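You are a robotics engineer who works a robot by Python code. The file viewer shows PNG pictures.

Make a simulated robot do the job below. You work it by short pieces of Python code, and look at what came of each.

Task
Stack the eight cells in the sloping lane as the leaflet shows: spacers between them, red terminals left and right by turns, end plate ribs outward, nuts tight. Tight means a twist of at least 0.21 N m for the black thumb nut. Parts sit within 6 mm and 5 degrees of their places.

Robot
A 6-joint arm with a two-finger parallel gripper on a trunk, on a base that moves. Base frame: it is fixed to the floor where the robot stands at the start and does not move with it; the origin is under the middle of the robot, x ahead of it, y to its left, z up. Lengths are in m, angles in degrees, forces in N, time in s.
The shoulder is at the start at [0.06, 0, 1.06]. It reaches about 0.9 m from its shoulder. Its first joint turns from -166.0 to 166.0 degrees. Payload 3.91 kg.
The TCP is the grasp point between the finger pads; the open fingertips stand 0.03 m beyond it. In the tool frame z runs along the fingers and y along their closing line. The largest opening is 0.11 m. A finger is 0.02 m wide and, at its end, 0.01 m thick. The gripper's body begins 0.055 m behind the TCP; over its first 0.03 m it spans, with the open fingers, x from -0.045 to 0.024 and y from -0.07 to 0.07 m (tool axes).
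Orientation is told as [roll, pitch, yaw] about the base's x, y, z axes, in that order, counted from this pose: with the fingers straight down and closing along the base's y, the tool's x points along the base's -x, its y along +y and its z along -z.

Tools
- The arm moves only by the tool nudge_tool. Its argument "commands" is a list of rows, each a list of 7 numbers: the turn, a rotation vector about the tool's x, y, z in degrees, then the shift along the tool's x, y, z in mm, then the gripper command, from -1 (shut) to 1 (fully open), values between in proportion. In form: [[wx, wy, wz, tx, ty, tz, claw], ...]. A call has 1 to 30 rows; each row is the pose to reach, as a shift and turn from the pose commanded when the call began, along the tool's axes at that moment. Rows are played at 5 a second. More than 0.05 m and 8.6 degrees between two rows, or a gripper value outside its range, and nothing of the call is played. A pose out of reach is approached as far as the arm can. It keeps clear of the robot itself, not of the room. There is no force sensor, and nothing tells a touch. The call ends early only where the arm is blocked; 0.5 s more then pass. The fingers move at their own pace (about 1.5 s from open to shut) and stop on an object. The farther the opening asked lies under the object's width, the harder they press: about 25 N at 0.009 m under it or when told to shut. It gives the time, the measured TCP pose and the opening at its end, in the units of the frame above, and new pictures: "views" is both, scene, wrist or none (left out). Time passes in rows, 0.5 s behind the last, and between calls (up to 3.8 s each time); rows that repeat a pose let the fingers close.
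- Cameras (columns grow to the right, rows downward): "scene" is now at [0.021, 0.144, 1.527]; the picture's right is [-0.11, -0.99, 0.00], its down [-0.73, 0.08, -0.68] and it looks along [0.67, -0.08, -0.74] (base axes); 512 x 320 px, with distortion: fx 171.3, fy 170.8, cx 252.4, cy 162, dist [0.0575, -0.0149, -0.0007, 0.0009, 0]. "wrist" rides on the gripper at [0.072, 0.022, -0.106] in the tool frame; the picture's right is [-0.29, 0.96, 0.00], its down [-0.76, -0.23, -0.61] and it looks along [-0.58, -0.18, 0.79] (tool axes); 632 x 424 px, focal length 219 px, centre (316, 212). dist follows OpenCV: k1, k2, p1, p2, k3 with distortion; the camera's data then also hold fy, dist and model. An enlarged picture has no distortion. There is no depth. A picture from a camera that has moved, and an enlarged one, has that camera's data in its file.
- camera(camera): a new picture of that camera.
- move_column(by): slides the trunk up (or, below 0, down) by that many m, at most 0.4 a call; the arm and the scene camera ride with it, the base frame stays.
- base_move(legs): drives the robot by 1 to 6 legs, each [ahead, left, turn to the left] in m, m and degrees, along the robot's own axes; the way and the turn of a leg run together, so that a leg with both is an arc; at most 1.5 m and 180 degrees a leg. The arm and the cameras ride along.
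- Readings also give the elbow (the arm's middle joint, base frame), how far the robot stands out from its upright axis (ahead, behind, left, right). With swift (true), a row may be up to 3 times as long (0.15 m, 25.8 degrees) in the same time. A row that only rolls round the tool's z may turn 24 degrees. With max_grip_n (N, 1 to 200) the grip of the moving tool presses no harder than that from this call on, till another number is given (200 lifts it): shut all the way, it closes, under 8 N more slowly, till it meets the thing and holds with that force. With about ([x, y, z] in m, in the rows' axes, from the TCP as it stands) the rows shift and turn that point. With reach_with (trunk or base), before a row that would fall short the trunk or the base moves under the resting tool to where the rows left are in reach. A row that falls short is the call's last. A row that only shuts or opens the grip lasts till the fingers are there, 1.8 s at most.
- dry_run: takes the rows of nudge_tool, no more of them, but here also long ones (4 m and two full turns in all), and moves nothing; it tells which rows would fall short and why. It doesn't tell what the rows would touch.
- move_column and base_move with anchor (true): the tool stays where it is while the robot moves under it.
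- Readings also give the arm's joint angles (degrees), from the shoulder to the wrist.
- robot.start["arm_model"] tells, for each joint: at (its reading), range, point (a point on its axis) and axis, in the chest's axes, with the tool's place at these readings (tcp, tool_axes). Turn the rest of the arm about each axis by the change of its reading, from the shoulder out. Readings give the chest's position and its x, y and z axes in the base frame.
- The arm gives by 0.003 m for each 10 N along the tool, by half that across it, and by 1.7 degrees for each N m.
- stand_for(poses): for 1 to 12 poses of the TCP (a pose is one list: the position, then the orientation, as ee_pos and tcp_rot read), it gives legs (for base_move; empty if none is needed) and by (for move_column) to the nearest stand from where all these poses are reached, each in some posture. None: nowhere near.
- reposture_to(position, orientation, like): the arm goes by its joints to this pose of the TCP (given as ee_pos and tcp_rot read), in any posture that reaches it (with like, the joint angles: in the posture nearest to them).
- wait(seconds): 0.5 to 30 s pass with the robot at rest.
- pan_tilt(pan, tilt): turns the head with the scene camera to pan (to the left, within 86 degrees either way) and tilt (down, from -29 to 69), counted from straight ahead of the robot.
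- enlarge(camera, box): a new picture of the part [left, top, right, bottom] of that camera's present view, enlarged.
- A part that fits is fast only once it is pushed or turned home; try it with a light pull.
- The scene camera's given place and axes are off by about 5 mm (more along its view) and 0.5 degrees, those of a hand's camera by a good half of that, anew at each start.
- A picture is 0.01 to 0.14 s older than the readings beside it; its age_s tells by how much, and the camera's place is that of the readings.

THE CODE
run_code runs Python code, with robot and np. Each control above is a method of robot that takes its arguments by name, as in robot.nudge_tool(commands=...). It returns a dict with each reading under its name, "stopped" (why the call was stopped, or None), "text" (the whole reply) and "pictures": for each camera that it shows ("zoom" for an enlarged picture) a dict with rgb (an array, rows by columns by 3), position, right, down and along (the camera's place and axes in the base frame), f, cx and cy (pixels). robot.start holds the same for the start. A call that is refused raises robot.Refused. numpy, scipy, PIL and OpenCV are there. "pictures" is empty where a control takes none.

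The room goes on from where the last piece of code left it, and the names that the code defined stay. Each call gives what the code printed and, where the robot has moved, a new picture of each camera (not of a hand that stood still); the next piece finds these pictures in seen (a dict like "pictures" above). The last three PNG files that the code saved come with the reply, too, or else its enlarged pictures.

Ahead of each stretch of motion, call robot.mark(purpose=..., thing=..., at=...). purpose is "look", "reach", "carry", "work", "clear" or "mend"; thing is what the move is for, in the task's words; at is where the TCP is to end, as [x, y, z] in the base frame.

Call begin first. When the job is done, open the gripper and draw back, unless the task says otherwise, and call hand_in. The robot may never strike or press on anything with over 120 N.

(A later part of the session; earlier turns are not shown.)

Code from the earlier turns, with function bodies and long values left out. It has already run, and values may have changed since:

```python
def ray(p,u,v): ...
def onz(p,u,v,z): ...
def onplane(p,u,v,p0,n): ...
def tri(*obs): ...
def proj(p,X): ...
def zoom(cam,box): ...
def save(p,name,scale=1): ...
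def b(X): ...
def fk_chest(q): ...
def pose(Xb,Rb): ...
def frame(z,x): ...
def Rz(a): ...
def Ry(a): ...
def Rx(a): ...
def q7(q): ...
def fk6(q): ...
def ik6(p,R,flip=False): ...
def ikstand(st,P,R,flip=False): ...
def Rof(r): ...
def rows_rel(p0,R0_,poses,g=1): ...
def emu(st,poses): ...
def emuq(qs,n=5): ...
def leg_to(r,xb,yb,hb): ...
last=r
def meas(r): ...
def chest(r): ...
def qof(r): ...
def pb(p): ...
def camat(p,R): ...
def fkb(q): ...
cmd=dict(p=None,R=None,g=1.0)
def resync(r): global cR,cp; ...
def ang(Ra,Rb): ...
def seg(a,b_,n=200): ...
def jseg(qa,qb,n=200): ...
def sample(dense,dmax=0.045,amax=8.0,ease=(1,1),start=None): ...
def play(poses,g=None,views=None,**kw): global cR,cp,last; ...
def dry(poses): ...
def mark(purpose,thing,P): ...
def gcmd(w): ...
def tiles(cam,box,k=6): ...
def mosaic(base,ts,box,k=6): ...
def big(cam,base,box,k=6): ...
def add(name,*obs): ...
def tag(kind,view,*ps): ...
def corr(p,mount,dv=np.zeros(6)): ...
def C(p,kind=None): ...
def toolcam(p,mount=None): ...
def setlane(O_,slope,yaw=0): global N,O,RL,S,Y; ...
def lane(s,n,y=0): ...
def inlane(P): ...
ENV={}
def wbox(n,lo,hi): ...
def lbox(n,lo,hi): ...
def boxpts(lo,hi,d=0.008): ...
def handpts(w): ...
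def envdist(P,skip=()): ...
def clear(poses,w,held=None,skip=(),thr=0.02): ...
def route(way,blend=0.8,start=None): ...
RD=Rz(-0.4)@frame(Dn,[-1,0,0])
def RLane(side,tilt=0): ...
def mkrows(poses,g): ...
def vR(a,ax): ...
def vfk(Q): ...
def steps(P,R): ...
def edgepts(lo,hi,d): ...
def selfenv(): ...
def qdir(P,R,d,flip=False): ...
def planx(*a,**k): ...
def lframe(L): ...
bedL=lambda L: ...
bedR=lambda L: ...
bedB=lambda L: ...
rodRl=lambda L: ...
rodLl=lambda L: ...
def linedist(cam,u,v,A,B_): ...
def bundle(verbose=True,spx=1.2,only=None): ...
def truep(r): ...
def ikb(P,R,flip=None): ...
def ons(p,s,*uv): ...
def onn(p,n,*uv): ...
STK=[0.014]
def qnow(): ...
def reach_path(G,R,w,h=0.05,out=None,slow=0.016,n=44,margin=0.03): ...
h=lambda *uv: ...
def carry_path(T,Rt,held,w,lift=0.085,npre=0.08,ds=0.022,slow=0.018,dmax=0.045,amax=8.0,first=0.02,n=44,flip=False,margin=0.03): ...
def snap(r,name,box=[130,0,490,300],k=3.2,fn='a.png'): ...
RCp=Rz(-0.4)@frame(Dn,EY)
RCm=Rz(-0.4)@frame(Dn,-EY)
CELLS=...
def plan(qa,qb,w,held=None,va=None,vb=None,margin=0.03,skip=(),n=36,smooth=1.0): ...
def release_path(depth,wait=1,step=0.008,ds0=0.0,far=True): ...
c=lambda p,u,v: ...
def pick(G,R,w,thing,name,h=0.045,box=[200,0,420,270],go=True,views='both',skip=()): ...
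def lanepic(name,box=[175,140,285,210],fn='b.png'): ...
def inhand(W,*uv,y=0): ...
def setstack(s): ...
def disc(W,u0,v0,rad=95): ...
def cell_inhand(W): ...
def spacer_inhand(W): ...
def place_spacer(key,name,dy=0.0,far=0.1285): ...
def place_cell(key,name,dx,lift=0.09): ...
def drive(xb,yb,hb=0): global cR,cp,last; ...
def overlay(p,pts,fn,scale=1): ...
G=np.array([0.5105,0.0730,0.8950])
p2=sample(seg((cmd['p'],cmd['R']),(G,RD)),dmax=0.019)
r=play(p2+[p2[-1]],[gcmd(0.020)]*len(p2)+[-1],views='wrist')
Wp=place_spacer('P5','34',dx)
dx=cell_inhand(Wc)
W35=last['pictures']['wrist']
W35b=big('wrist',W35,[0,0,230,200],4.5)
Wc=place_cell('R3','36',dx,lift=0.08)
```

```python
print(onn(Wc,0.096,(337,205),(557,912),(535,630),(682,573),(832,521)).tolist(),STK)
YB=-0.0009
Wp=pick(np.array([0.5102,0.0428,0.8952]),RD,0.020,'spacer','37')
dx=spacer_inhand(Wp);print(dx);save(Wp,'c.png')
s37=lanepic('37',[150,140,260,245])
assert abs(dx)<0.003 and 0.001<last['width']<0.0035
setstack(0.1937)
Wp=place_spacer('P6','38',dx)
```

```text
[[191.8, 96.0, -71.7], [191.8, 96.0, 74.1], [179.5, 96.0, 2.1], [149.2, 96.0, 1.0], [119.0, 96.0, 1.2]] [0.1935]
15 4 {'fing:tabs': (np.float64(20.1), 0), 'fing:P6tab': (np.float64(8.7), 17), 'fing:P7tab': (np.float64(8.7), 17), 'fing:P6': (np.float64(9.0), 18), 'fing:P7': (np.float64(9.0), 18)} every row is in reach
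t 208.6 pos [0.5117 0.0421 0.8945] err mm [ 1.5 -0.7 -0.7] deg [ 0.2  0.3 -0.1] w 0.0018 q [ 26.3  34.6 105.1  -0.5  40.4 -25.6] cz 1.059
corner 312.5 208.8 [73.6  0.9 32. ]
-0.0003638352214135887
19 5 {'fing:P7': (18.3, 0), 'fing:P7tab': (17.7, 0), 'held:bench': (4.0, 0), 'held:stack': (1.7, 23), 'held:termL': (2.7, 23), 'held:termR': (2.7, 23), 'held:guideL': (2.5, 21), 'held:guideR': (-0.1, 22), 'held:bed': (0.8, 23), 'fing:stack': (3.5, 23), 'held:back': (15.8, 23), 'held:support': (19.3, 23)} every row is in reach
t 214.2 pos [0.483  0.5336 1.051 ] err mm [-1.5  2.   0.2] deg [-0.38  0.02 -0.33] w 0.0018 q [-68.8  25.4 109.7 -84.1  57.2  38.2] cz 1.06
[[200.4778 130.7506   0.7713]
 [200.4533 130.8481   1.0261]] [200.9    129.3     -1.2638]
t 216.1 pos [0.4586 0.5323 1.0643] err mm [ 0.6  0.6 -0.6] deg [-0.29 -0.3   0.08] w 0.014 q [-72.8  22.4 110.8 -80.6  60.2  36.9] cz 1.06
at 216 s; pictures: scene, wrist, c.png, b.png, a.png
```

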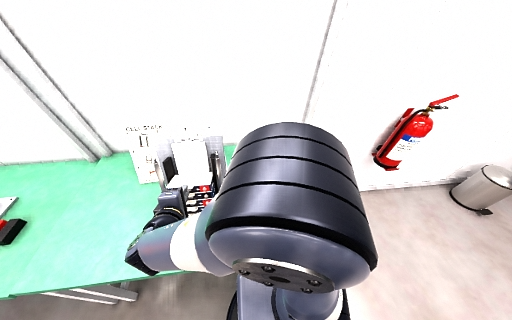

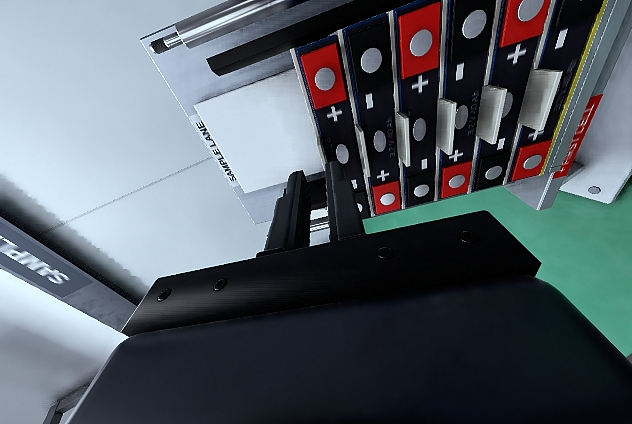

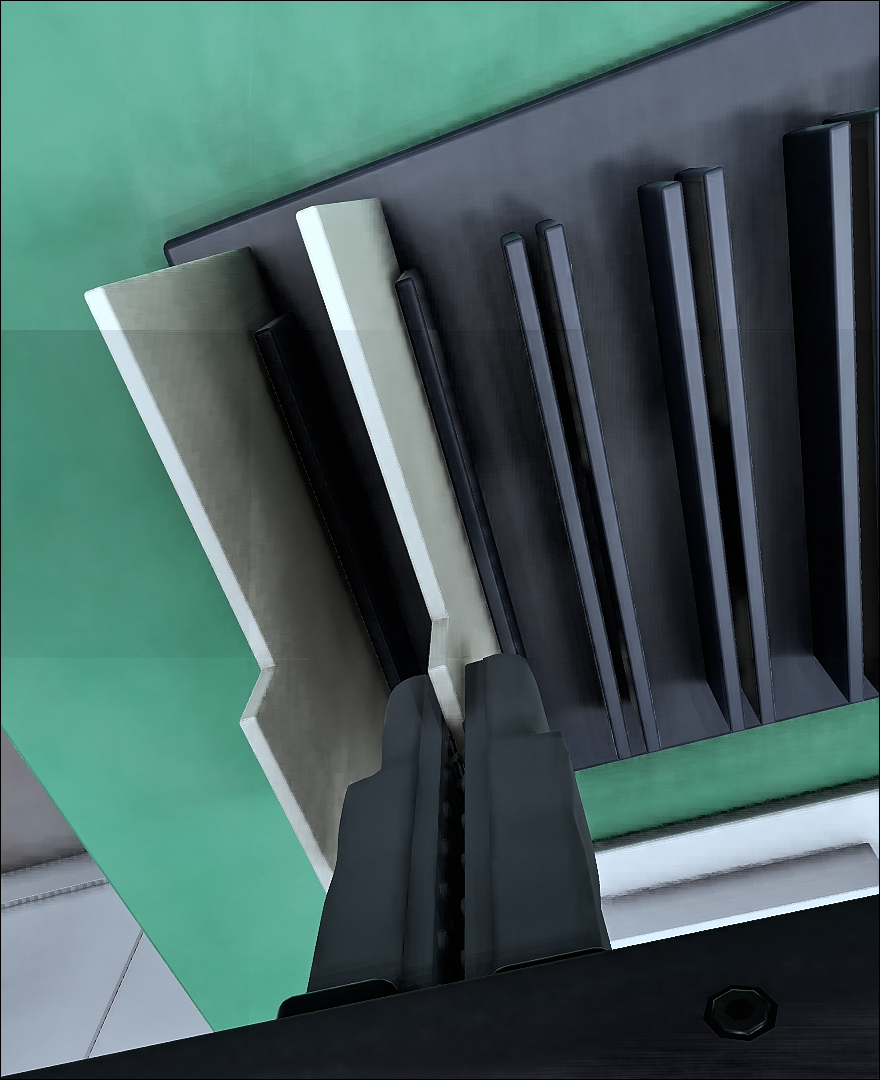

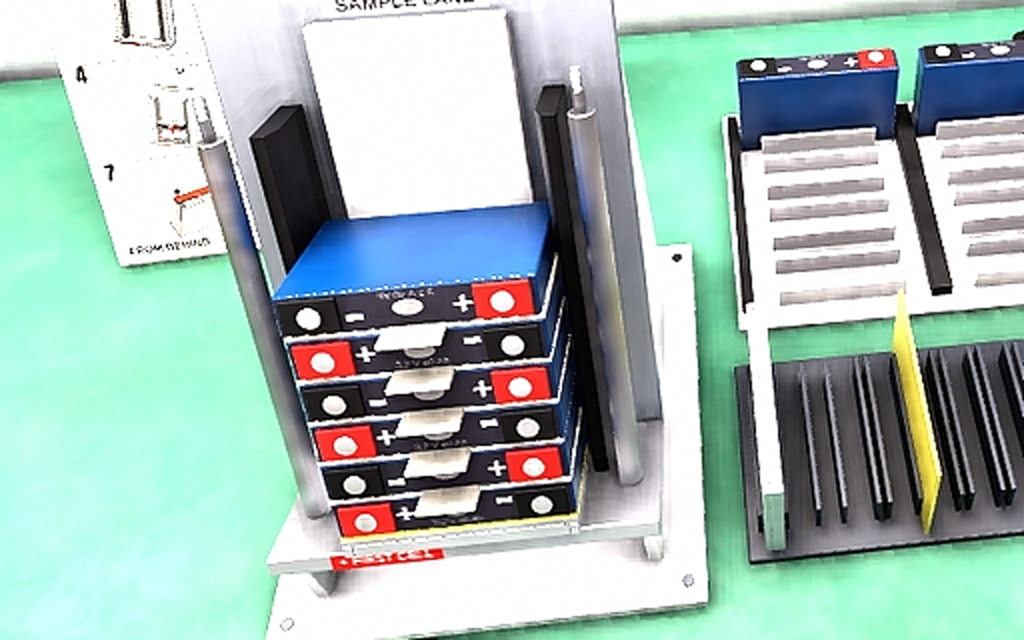

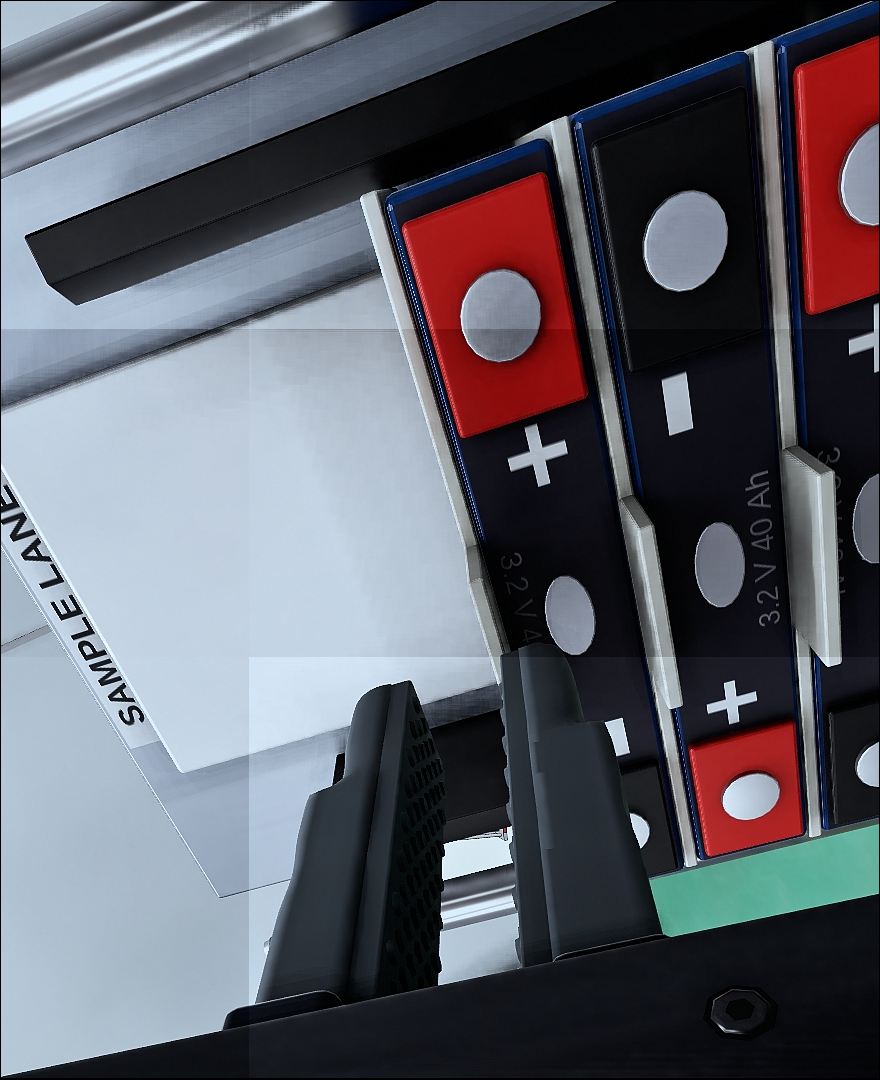

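```python
W38s=big('wrist',last['pictures']['wrist'],[135,5,240,75],6);tag('w','W38',W38s);save(W38s,'c.png')
print(onn(Wp,0.096,(361,196),(378,190),(570,615),(720,564)).tolist(),STK)
Wc=pick(np.array([*CELLS['L4'],0.8725]),RCp,0.042,'cell','39',h=0.045)
dx=cell_inhand(Wc);print(dx)
s39=lanepic('39',[150,140,260,245])
```

```text
[[196.0, 96.0, -71.6], [193.3, 96.0, -71.6], [179.7, 96.0, 4.2], [149.2, 96.0, 2.9]] [0.1967]
25 4 {'fing:tabs': (np.float64(18.7), 0), 'fing:L4': (np.float64(5.9), 26)} every row is in reach
t 222.2 pos [0.8378 0.256  0.9166] err mm [ 0.3  2.4 -0.9] deg [ 0.1 -0.1 -0.2] w 0.0419 q [-3.9 71.4 27.4 -0.1 81.2 94. ] cz 1.06
t 224.2 pos [0.8367 0.2562 0.8719] err mm [-0.8  2.6 -0.6] deg [ 0.1 -0.1 -0.2] w 0.0267 q [-3.8 74.5 28.9 -0.1 76.6 94. ] cz 1.06
disc [343.3 437.6] [109.1 120.5] tool [52.4 -0.   4.5]
-0.0015603133779609132
at 224 s; pictures: scene, wrist, c.png, a.png, b.png
```

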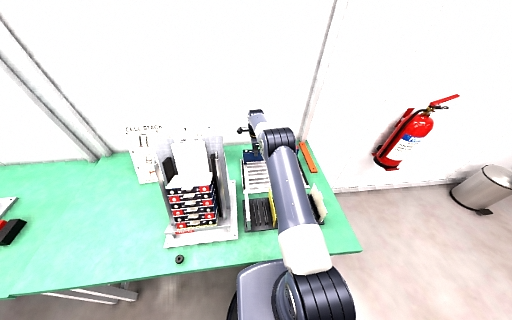

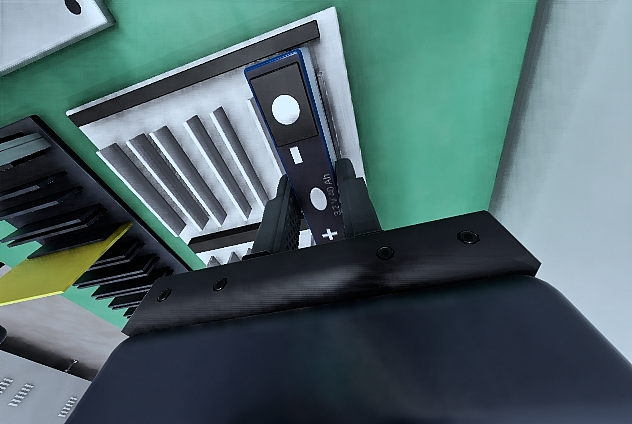

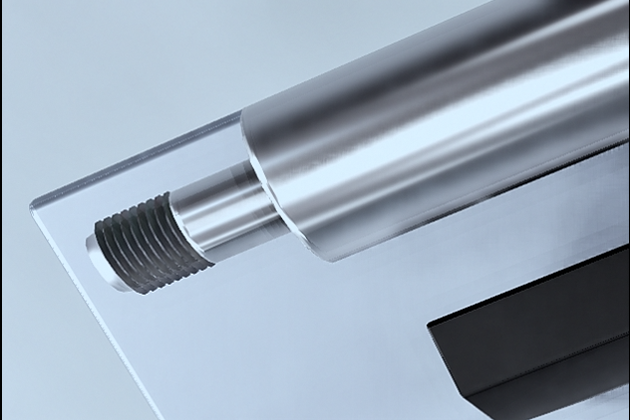

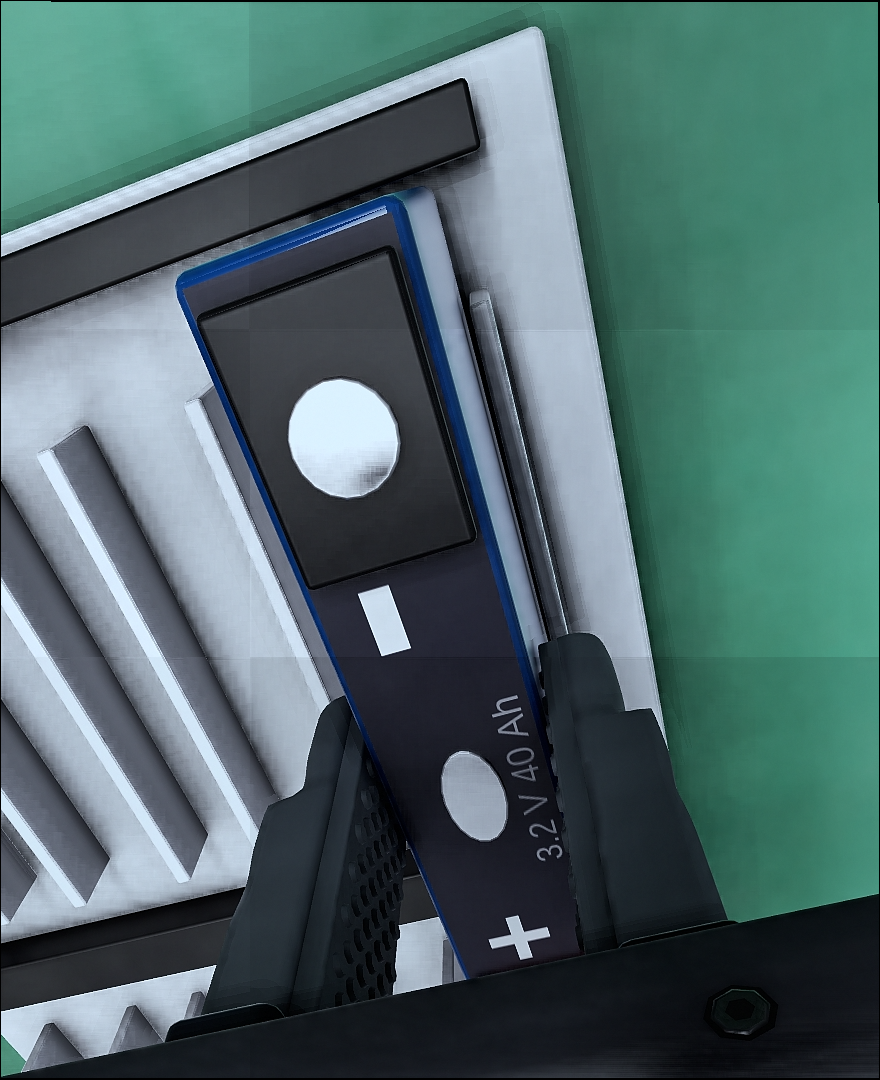

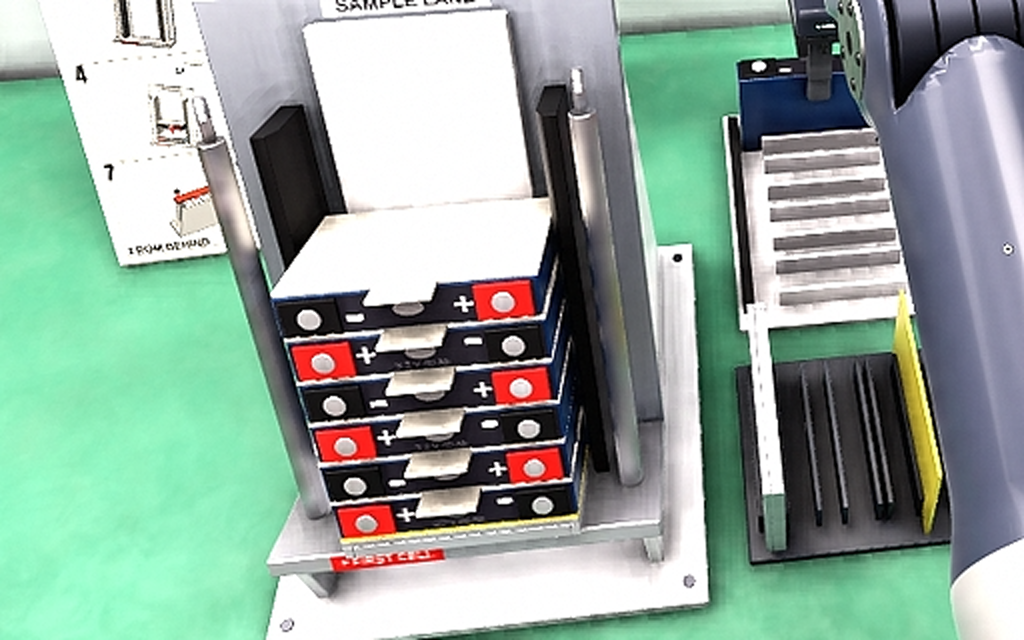

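```python
cmd['p']=cmd['p']+[0,0.0011,-0.0003];YB=0.0
setstack(0.1968)
Wc=place_cell('L4','40',dx,lift=0.07)
```

```text
28 6 {'held:bench': (5.5, 0), 'held:stack': (2.3, 33), 'held:tabs': (2.4, 33), 'held:termL': (3.3, 33), 'held:termR': (3.3, 33), 'held:guideL': (2.8, 31), 'held:guideR': (-0.4, 32), 'fing:tabs': (4.1, 33), 'fing:stack': (4.4, 33), 'held:bed': (1.6, 33), 'held:support': (8.4, 33), 'held:back': (16.6, 33)} every row is in reach tilt 0.12 q range [-75.  11.  26. -66.  61.  15.] [ -4.  70. 105.   0. 104.  94.]
t 230.4 pos [0.4501 0.5313 1.1175] err mm [-2.  -0.2 -0.7] deg [-0.89  0.22 -0.21] w 0.0267 q [-71.9  13.7 104.9 -64.6  60.8  16.2] cz 1.061
t 232.6 pos [0.5158 0.5313 1.0668] err mm [-1.2  0.2 -0.5] deg [-0.09  0.2   0.01] w 0.0267 q [-62.   22.6 104.6 -74.3  50.1  22.8] cz 1.061
[[228.2882 107.2949  -1.3581]
 [228.6588 107.1758  -3.2171]
 [229.9404 107.0592  -0.4861]] [229.2    106.4     -1.5603]
t 235.6 pos [0.4772 0.5313 1.0904] err mm [ 0.6 -0.   0.7] deg [-0.09  0.2   0.01] w 0.0319 q [-67.7  17.8 105.9 -69.7  55.6  20.5] cz 1.061
at 236 s; pictures: scene, wrist, c.png, a.png
```

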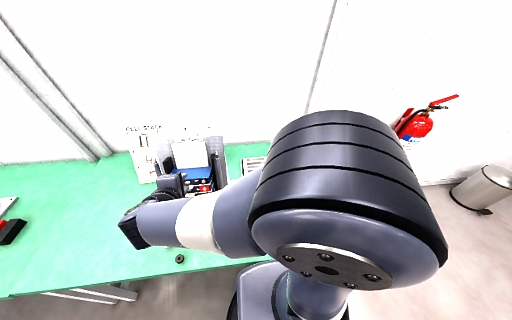

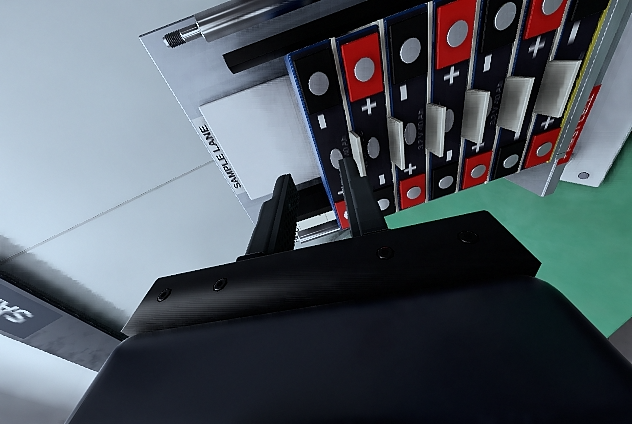

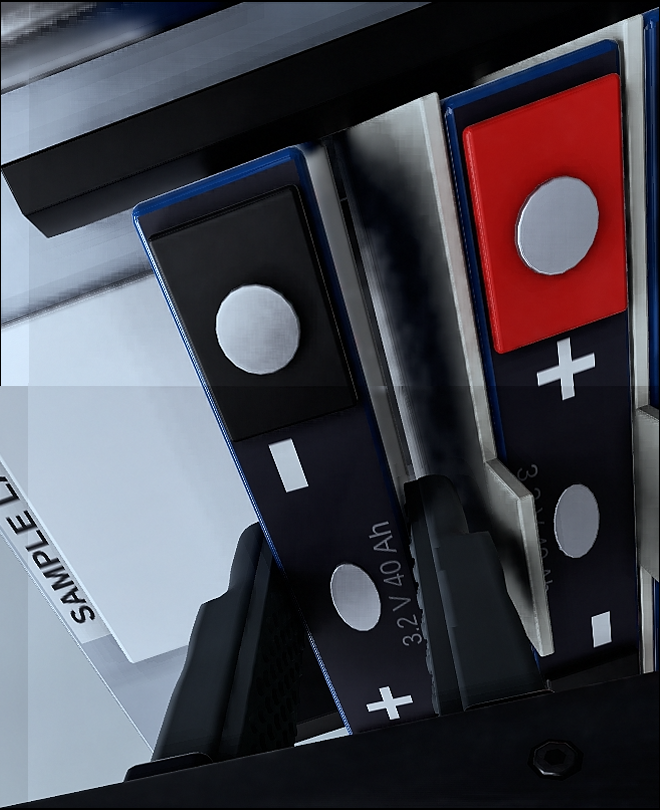

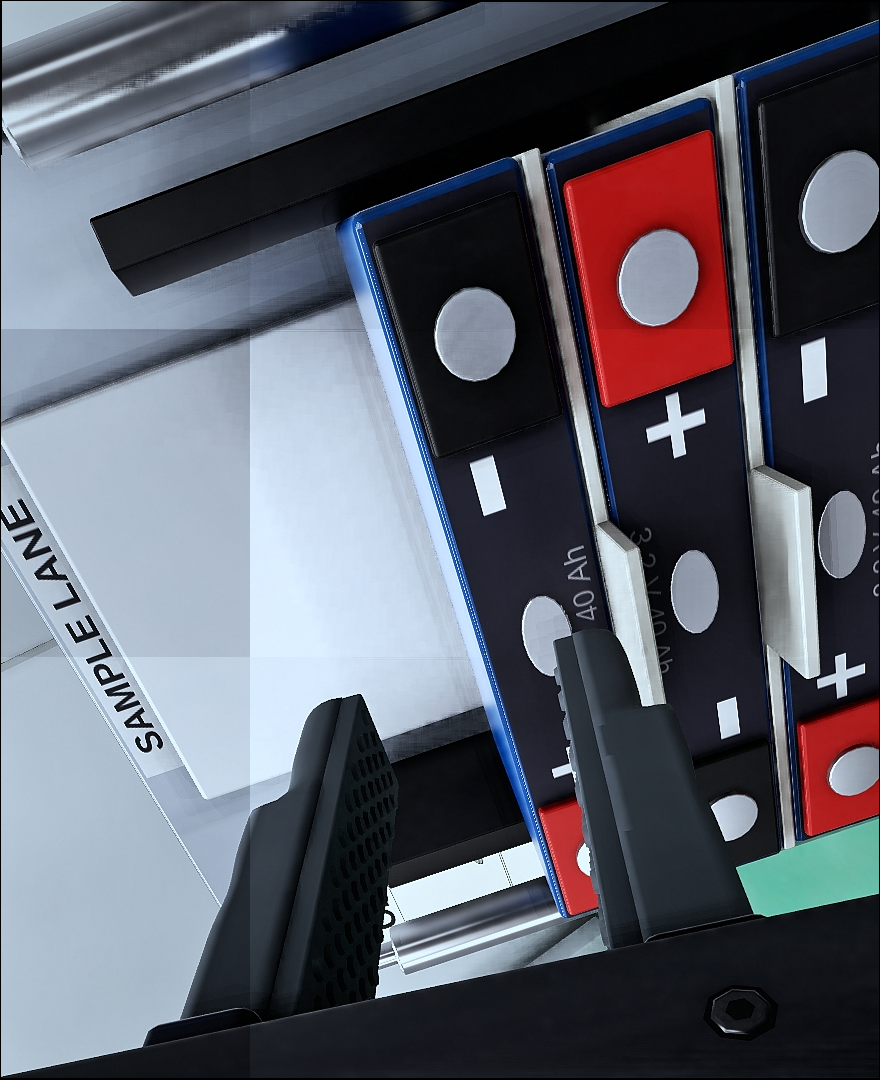

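```python
W40s=big('wrist',last['pictures']['wrist'],[135,0,240,70],6);tag('w','W40',W40s)
print(onn(Wc,0.096,(352,216),(566,916),(547,635),(695,591),(842,534)).tolist(),STK)
ENV.pop('support');wbox('support',[0.66,0.41,0.77],[0.71,0.66,1.05]);wbox('support2',[0.58,0.41,0.77],[0.66,0.66,0.88])
Wp=pick(np.array([0.5098,0.0130,0.8952]),RD,0.020,'spacer','41')
dx=spacer_inhand(Wp);print(dx);save(Wp,'c.png')
s41=lanepic('41',[150,130,260,235])
assert abs(dx)<0.003 and 0.001<last['width']<0.0035
setstack(0.2236)
Wp=place_spacer('P7','42',dx)
W42s=big('wrist',last['pictures']['wrist'],[160,0,265,70],6);tag('w','W42',W42s)
```

```text
[[221.8, 96.0, -71.7], [221.3, 96.0, 74.0], [209.0, 96.0, 2.1], [178.6, 96.0, 3.6], [148.5, 96.0, 2.5]] [0.224]
15 4 {'fing:tabs': (np.float64(19.5), 0), 'fing:P7tab': (np.float64(8.9), 17), 'fing:P7': (np.float64(9.2), 18)} every row is in reach
t 240.2 pos [0.5117 0.0111 0.895 ] err mm [ 1.9 -1.9 -0.2] deg [-0.1  0.1 -0.3] w 0.0022 q [ 30.8  36.  102.2   0.2  41.8 -30.8] cz 1.06
corner 313.2 205.9 [73.9  1.1 32. ]
-0.00011140826719530095
19 5 {'held:bench': (4.0, 0), 'held:stack': (1.7, 23), 'held:termL': (2.7, 23), 'held:termR': (2.7, 23), 'held:guideL': (1.3, 23), 'held:guideR': (1.1, 22), 'held:bed': (0.8, 23), 'fing:stack': (3.5, 23), 'held:back': (15.8, 23)} every row is in reach
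t 245.4 pos [0.496  0.5319 1.0788] err mm [-0.7 -0.7  0.7] deg [-0.09 -0.07  0.08] w 0.0019 q [-66.9  22.3 107.6 -82.1  56.5  32.2] cz 1.06
[[231.1855 130.1931  -0.8301]
 [230.6792 130.4774   1.0119]] [230.8    129.3     -0.1114]
t 247.2 pos [0.4705 0.5331 1.0937] err mm [0.3 0.3 1.5] deg [-0.09 -0.16  0.03] w 0.0142 q [-70.9  19.4 108.4 -78.6  60.   30.3] cz 1.06
at 247 s; pictures: scene, wrist, c.png, b.png, a.png
```

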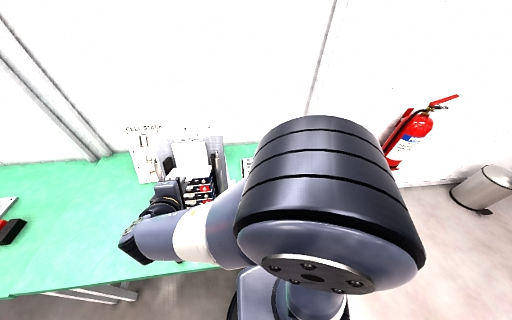

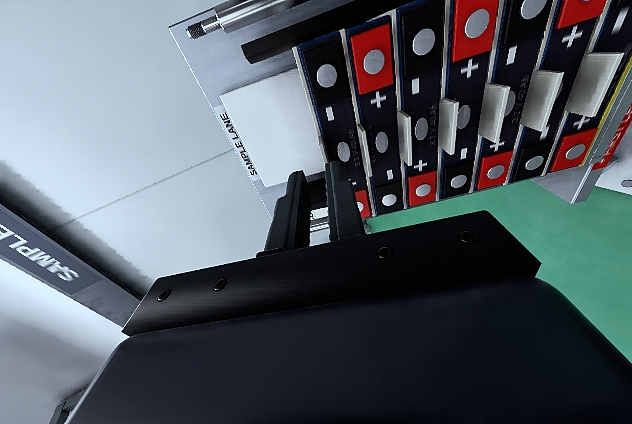

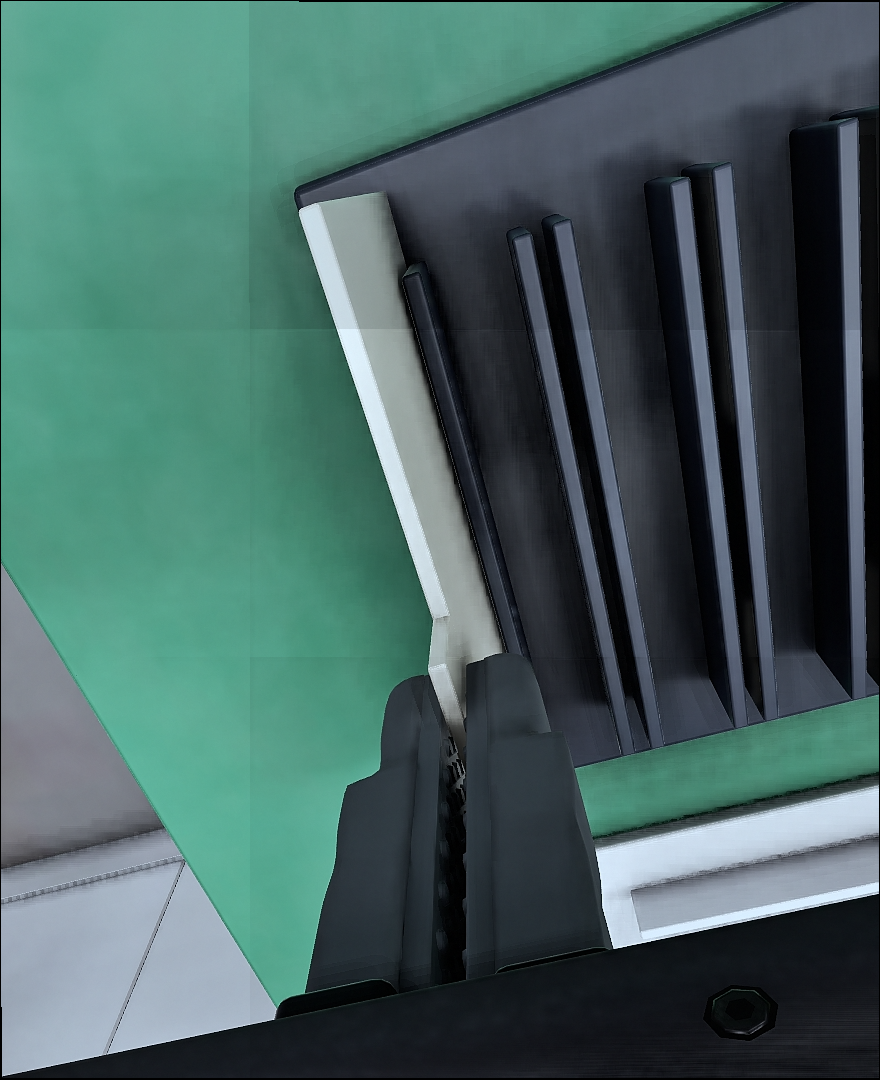

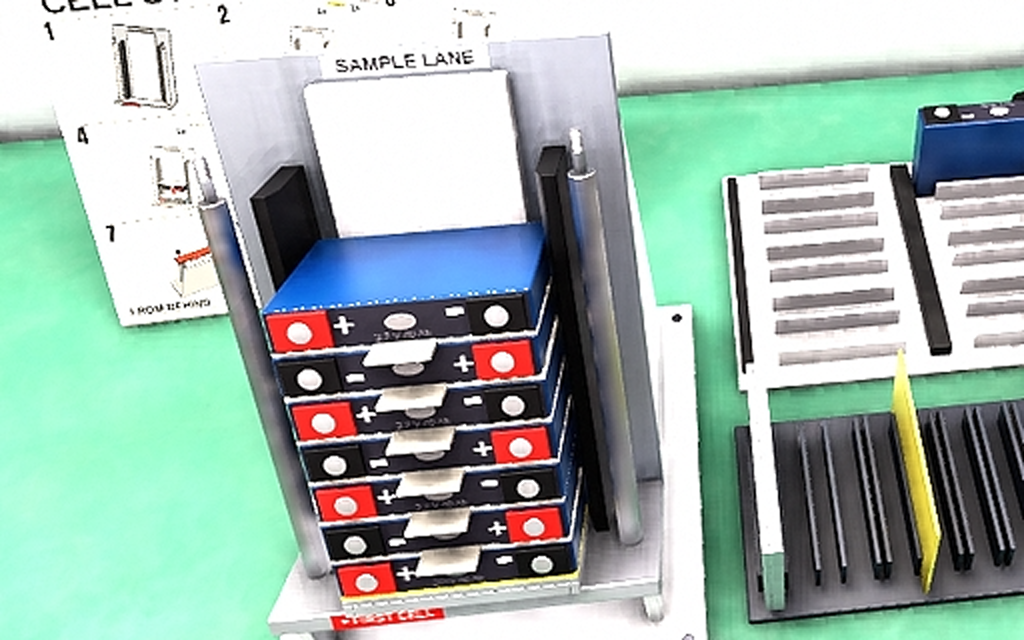

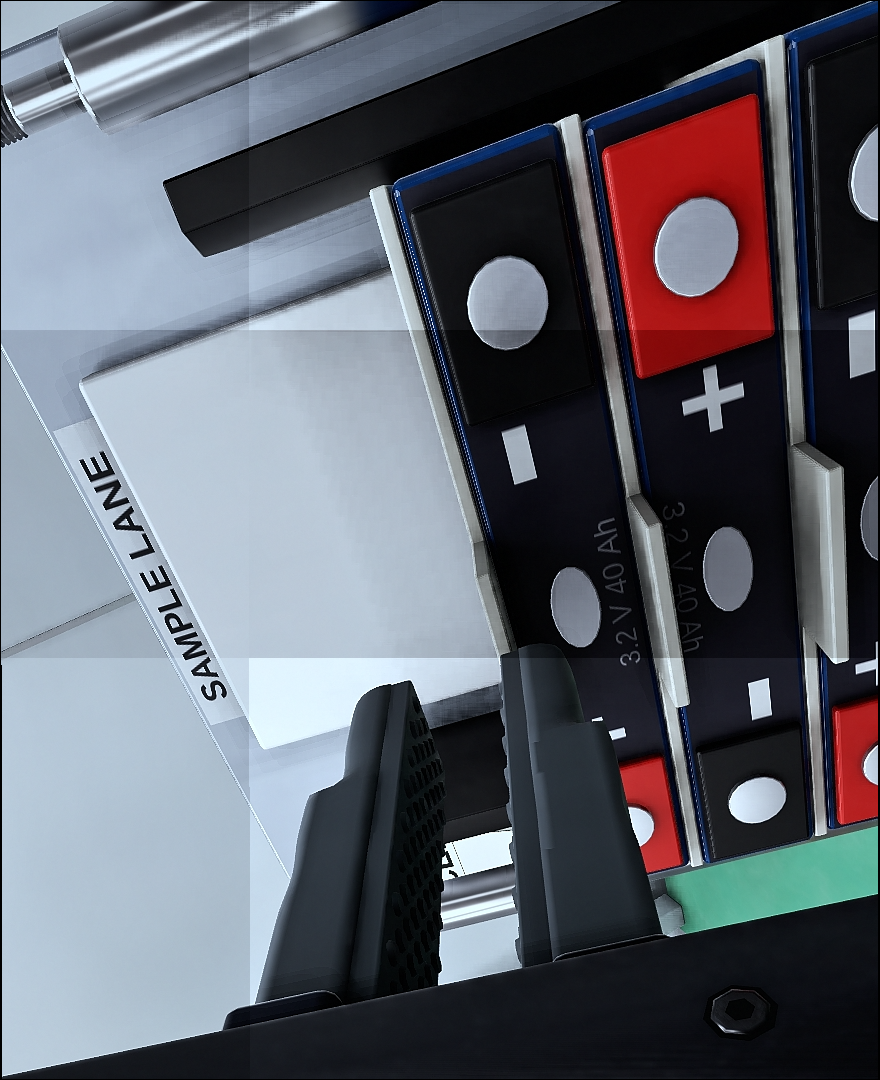

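```python
print(onn(Wp,0.096,(371,191),(387,185),(576,607),(728,569)).tolist(),STK)
wbox('nut2',[0.924,0.005,0.76],[0.953,0.034,0.78]);wbox('nut1',[0.345,0.597,0.76],[0.375,0.626,0.78])
Wc=pick(np.array([*CELLS['R4'],0.8725])+[0,0.0005,0],RCm,0.042,'cell','43',h=0.045)
dx=cell_inhand(Wc);print(dx)
W43=last['pictures']['wrist'];W43b=big('wrist',W43,[0,0,230,200],4.5);tag('w','W43',W43b);save(W43b,'c.png')
s43=lanepic('43',[150,130,260,235])
```

```text
[[225.1, 96.0, -72.4], [222.5, 96.0, -72.4], [208.9, 96.0, 1.7], [178.7, 96.0, 3.0]] [0.2266]
18 4 {'fing:tabs': (np.float64(19.0), 0), 'fing:R4': (np.float64(6.9), 19)} every row is in reach
t 252.5 pos [0.8377 0.0842 0.8709] err mm [ 1.2 -0.3 -1.6] deg [-0.4  0.  -0.2] w 0.0269 q [  10.9   77.8   22.2    0.    80.2 -100.7] cz 1.059
disc [338.9 429.1] [110.6 123.7] tool [53.4 -0.2  4.5]
-0.0005740703454236787
at 253 s; pictures: scene, wrist, a.png, c.png, b.png
```

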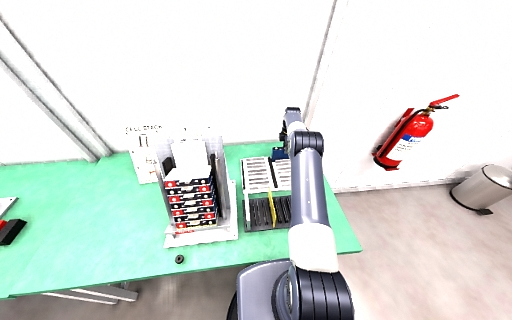

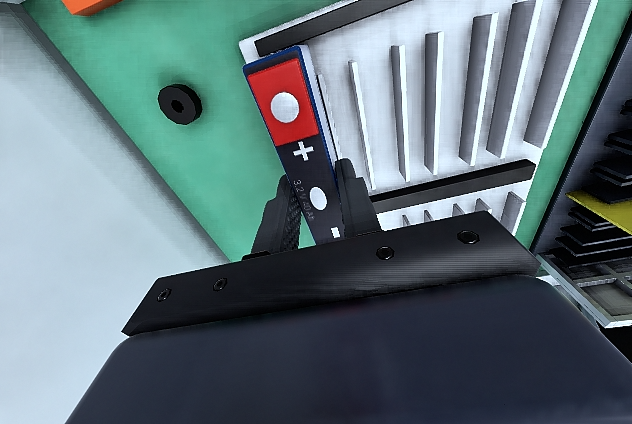

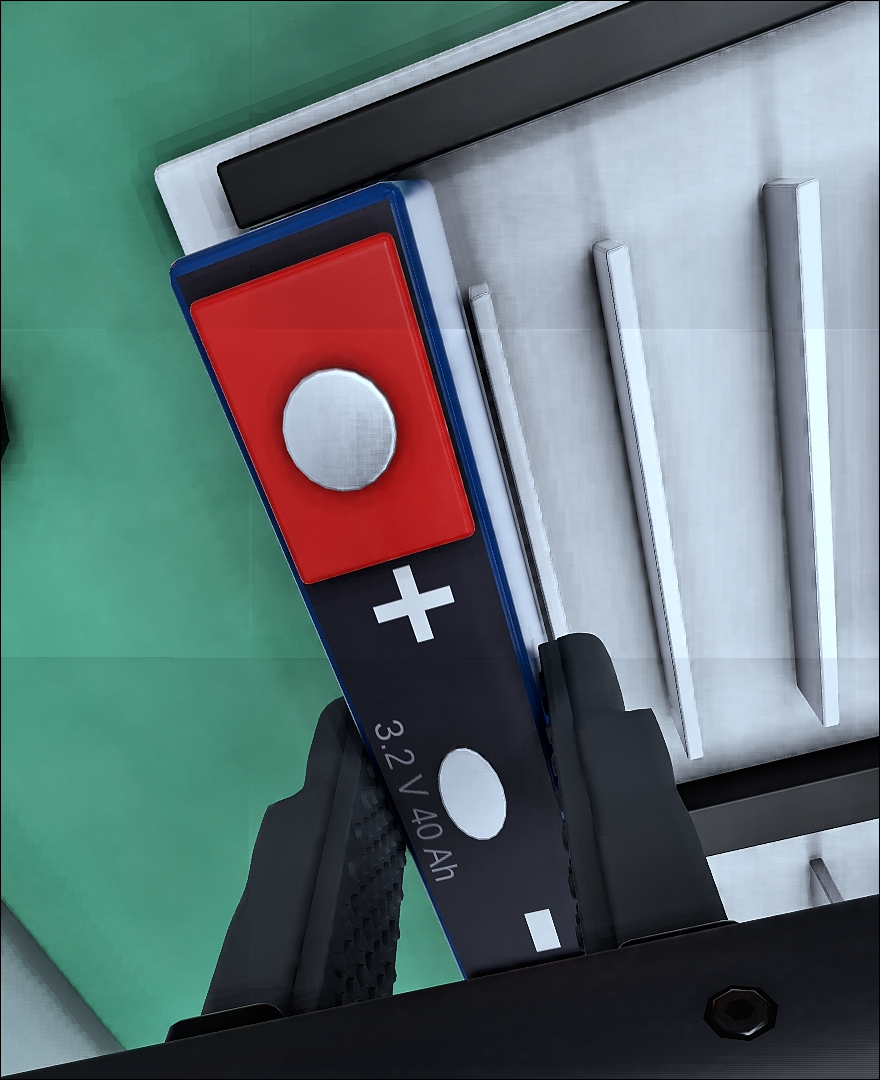

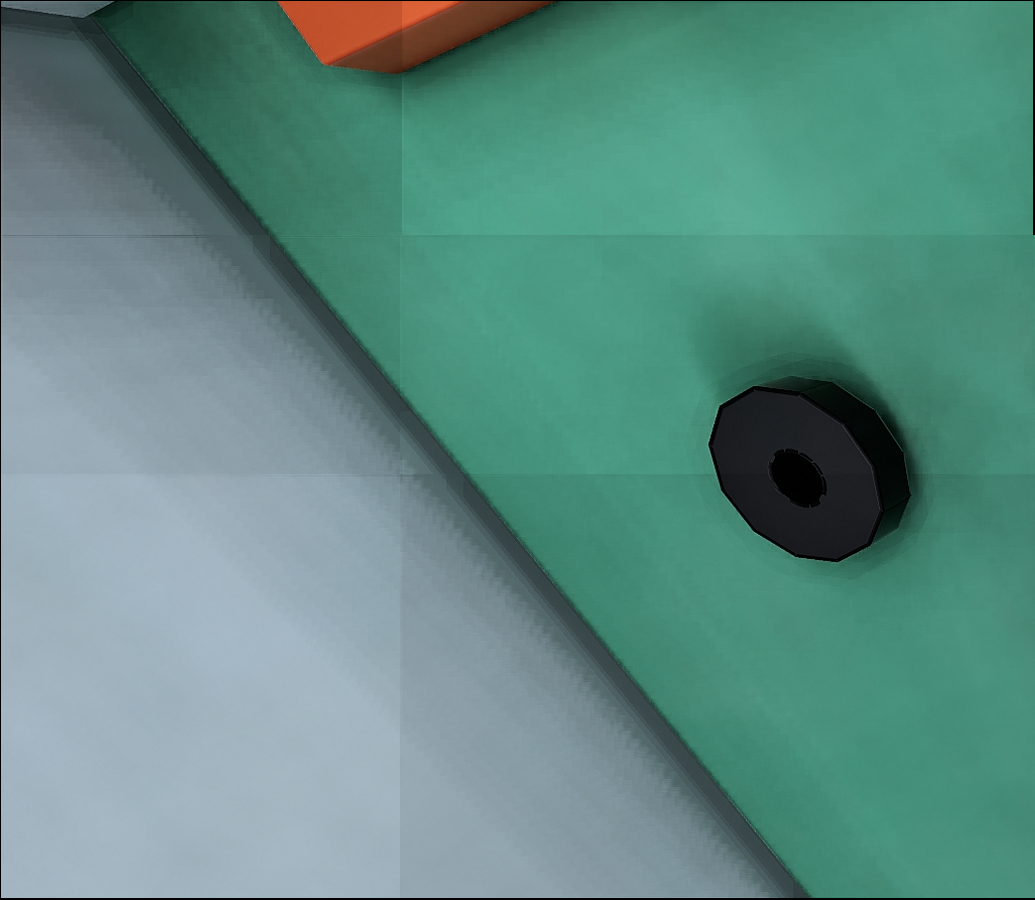

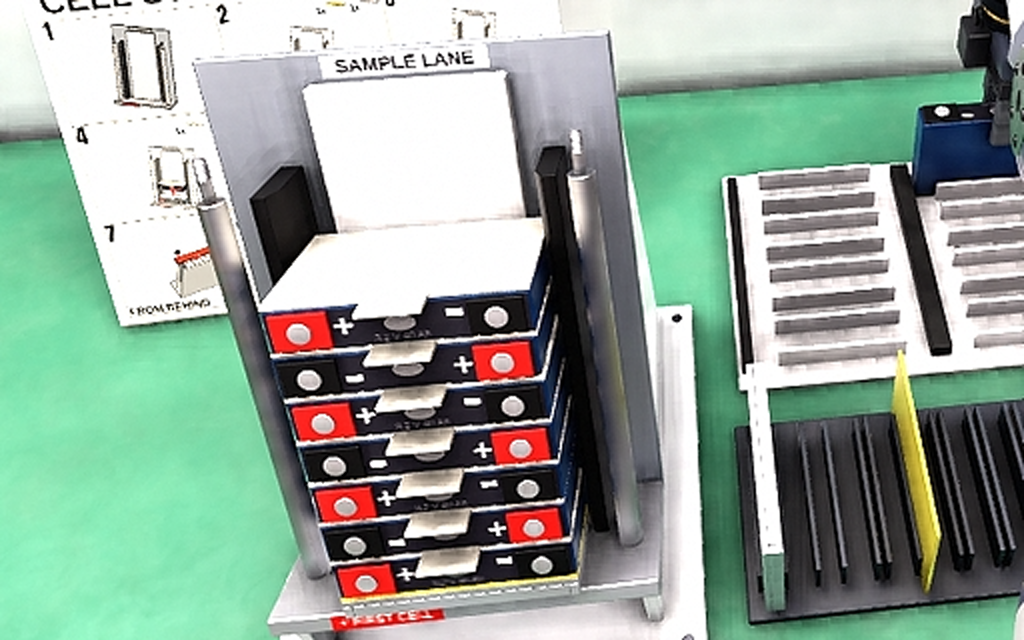

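```python
print('nut2',tri((C(W35b),533,565),(C(W43b),797,478)),onz(C(W43b),797,478,0.779))
setstack(0.2263);YB=-0.0003
Wc=place_cell('R4','44',dx,lift=0.06)
W44s=big('wrist',last['pictures']['wrist'],[160,0,265,70],6);tag('w','W44',W44s)
```

```text
nut2 (array([0.9366, 0.0191, 0.7809]), array([0.0002, 0.0002])) [0.9377 0.019  0.779 ]
21 6 {'held:bench': (5.8, 0), 'held:stack': (2.3, 26), 'held:tabs': (2.0, 26), 'held:termL': (3.3, 26), 'held:termR': (3.3, 26), 'held:guideL': (2.1, 24), 'held:guideR': (0.3, 24), 'fing:tabs': (3.7, 26), 'fing:stack': (4.4, 26), 'held:bed': (1.6, 26), 'held:back': (16.6, 26)} every row is in reach tilt 0.04 q range [ -71.    1.   21.  -64.   51. -100.] [ 11.  73. 101.   0.  87.  11.]
t 258.6 pos [0.5283 0.5296 1.0946] err mm [-0.7 -2.1  0.4] deg [-1.09 -0.63 -0.19] w 0.0269 q [-59.8  20.  101.7 -70.   49.1  14.9] cz 1.06
[[258.7759 107.2289  -2.9532]
 [259.0217 105.655   -1.6941]
 [258.5025 105.701   -2.0985]] [258.7    106.4     -0.8741]
t 262.1 pos [0.4878 0.5318 1.1163] err mm [-0.8 -0.1 -0.3] deg [ 0.11 -0.22  0.1 ] w 0.0318 q [-65.9  15.7 103.1 -67.3  55.8  14.6] cz 1.059
at 262 s; pictures: scene, wrist, c.png, a.png
```

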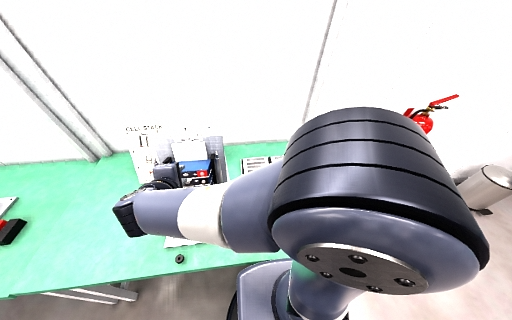

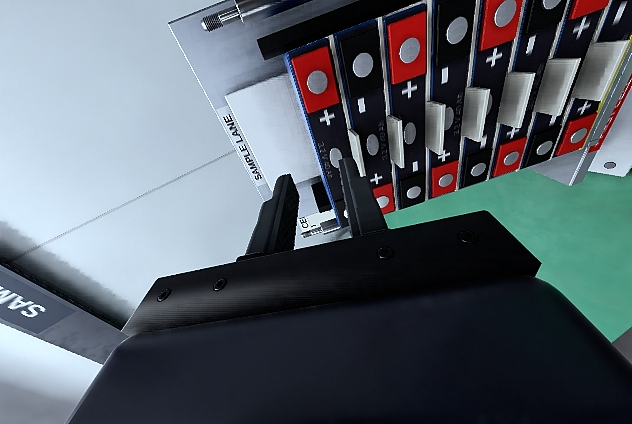

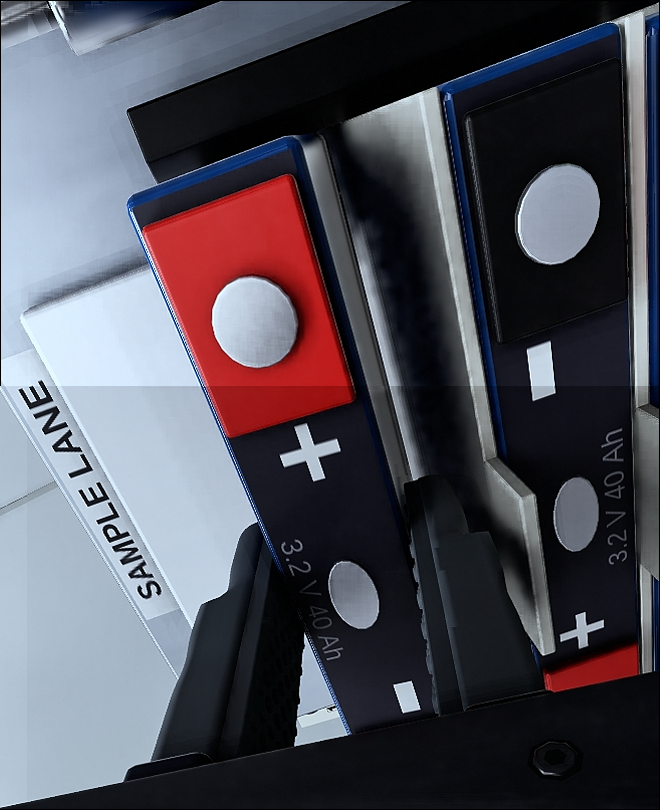

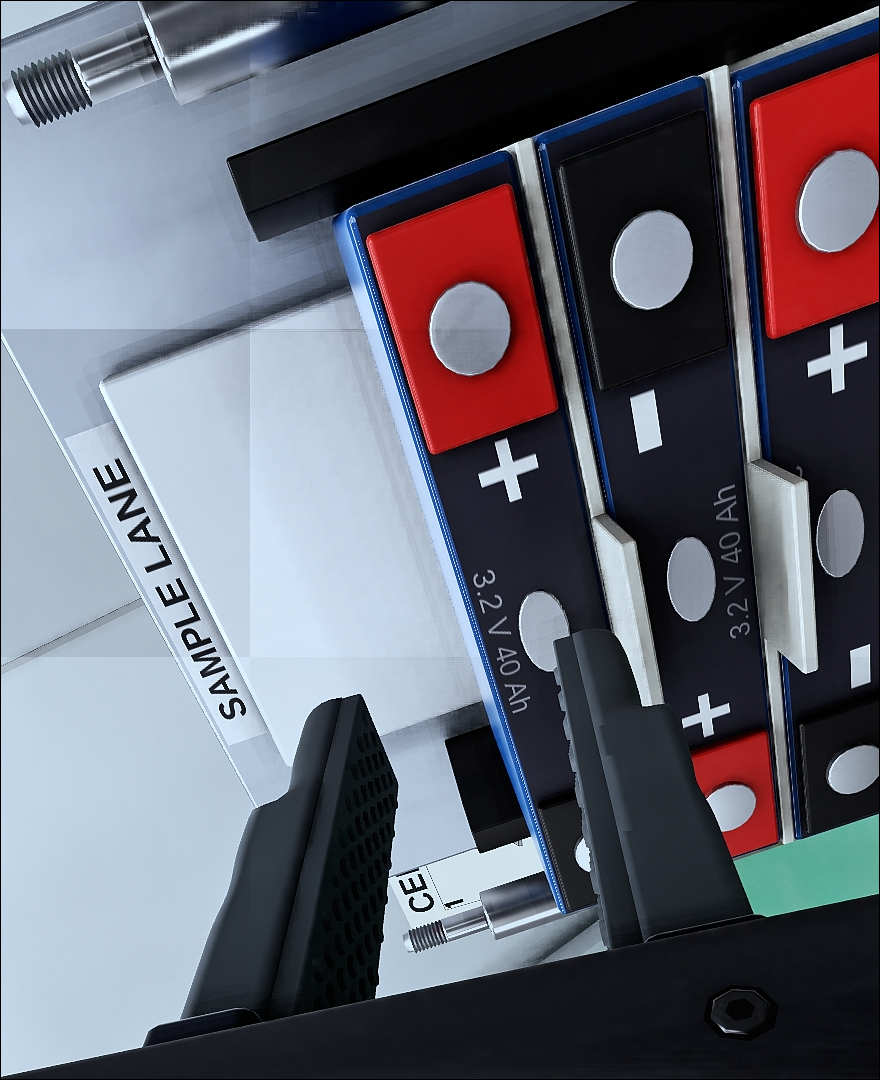

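```python
W44=last['pictures']['wrist'];W44a=Wc
W44r=big('wrist',W44,[180,0,285,70],6);W44l=big('wrist',W44,[270,190,375,260],6);tag('w','W44',W44r,W44l)
save(np.vstack([W44r['rgb'],W44l['rgb']]),'c.png',1.5)
print(onn(Wc,0.096,(348,209),(565,912),(544,631),(691,579),(840,533)).tolist(),STK)
setstack(0.2535)
Wp=pick(np.array([0.5115,0.2228,0.877]),RD,0.0205,'yellow sheet','45')
s45=lanepic('45',[150,125,260,230])
```

```text
[[252.0, 96.0, -72.9], [251.8, 96.0, 74.1], [239.4, 96.0, 1.6], [208.9, 96.0, 1.6], [178.5, 96.0, 2.8]] [0.2535]
15 4 {'fing:tabs': (np.float64(18.3), 0), 'fing:Y2': (np.float64(8.5), 17)} every row is in reach
t 266.9 pos [0.5117 0.2219 0.8785] err mm [ 0.2 -0.9  1.5] deg [ 0.   0.2 -0.3] w 0.0025 q [ -1.7  33.5 112.9   0.1  33.6   1.7] cz 1.059
at 267 s; pictures: scene, wrist, c.png, a.png, b.png
```

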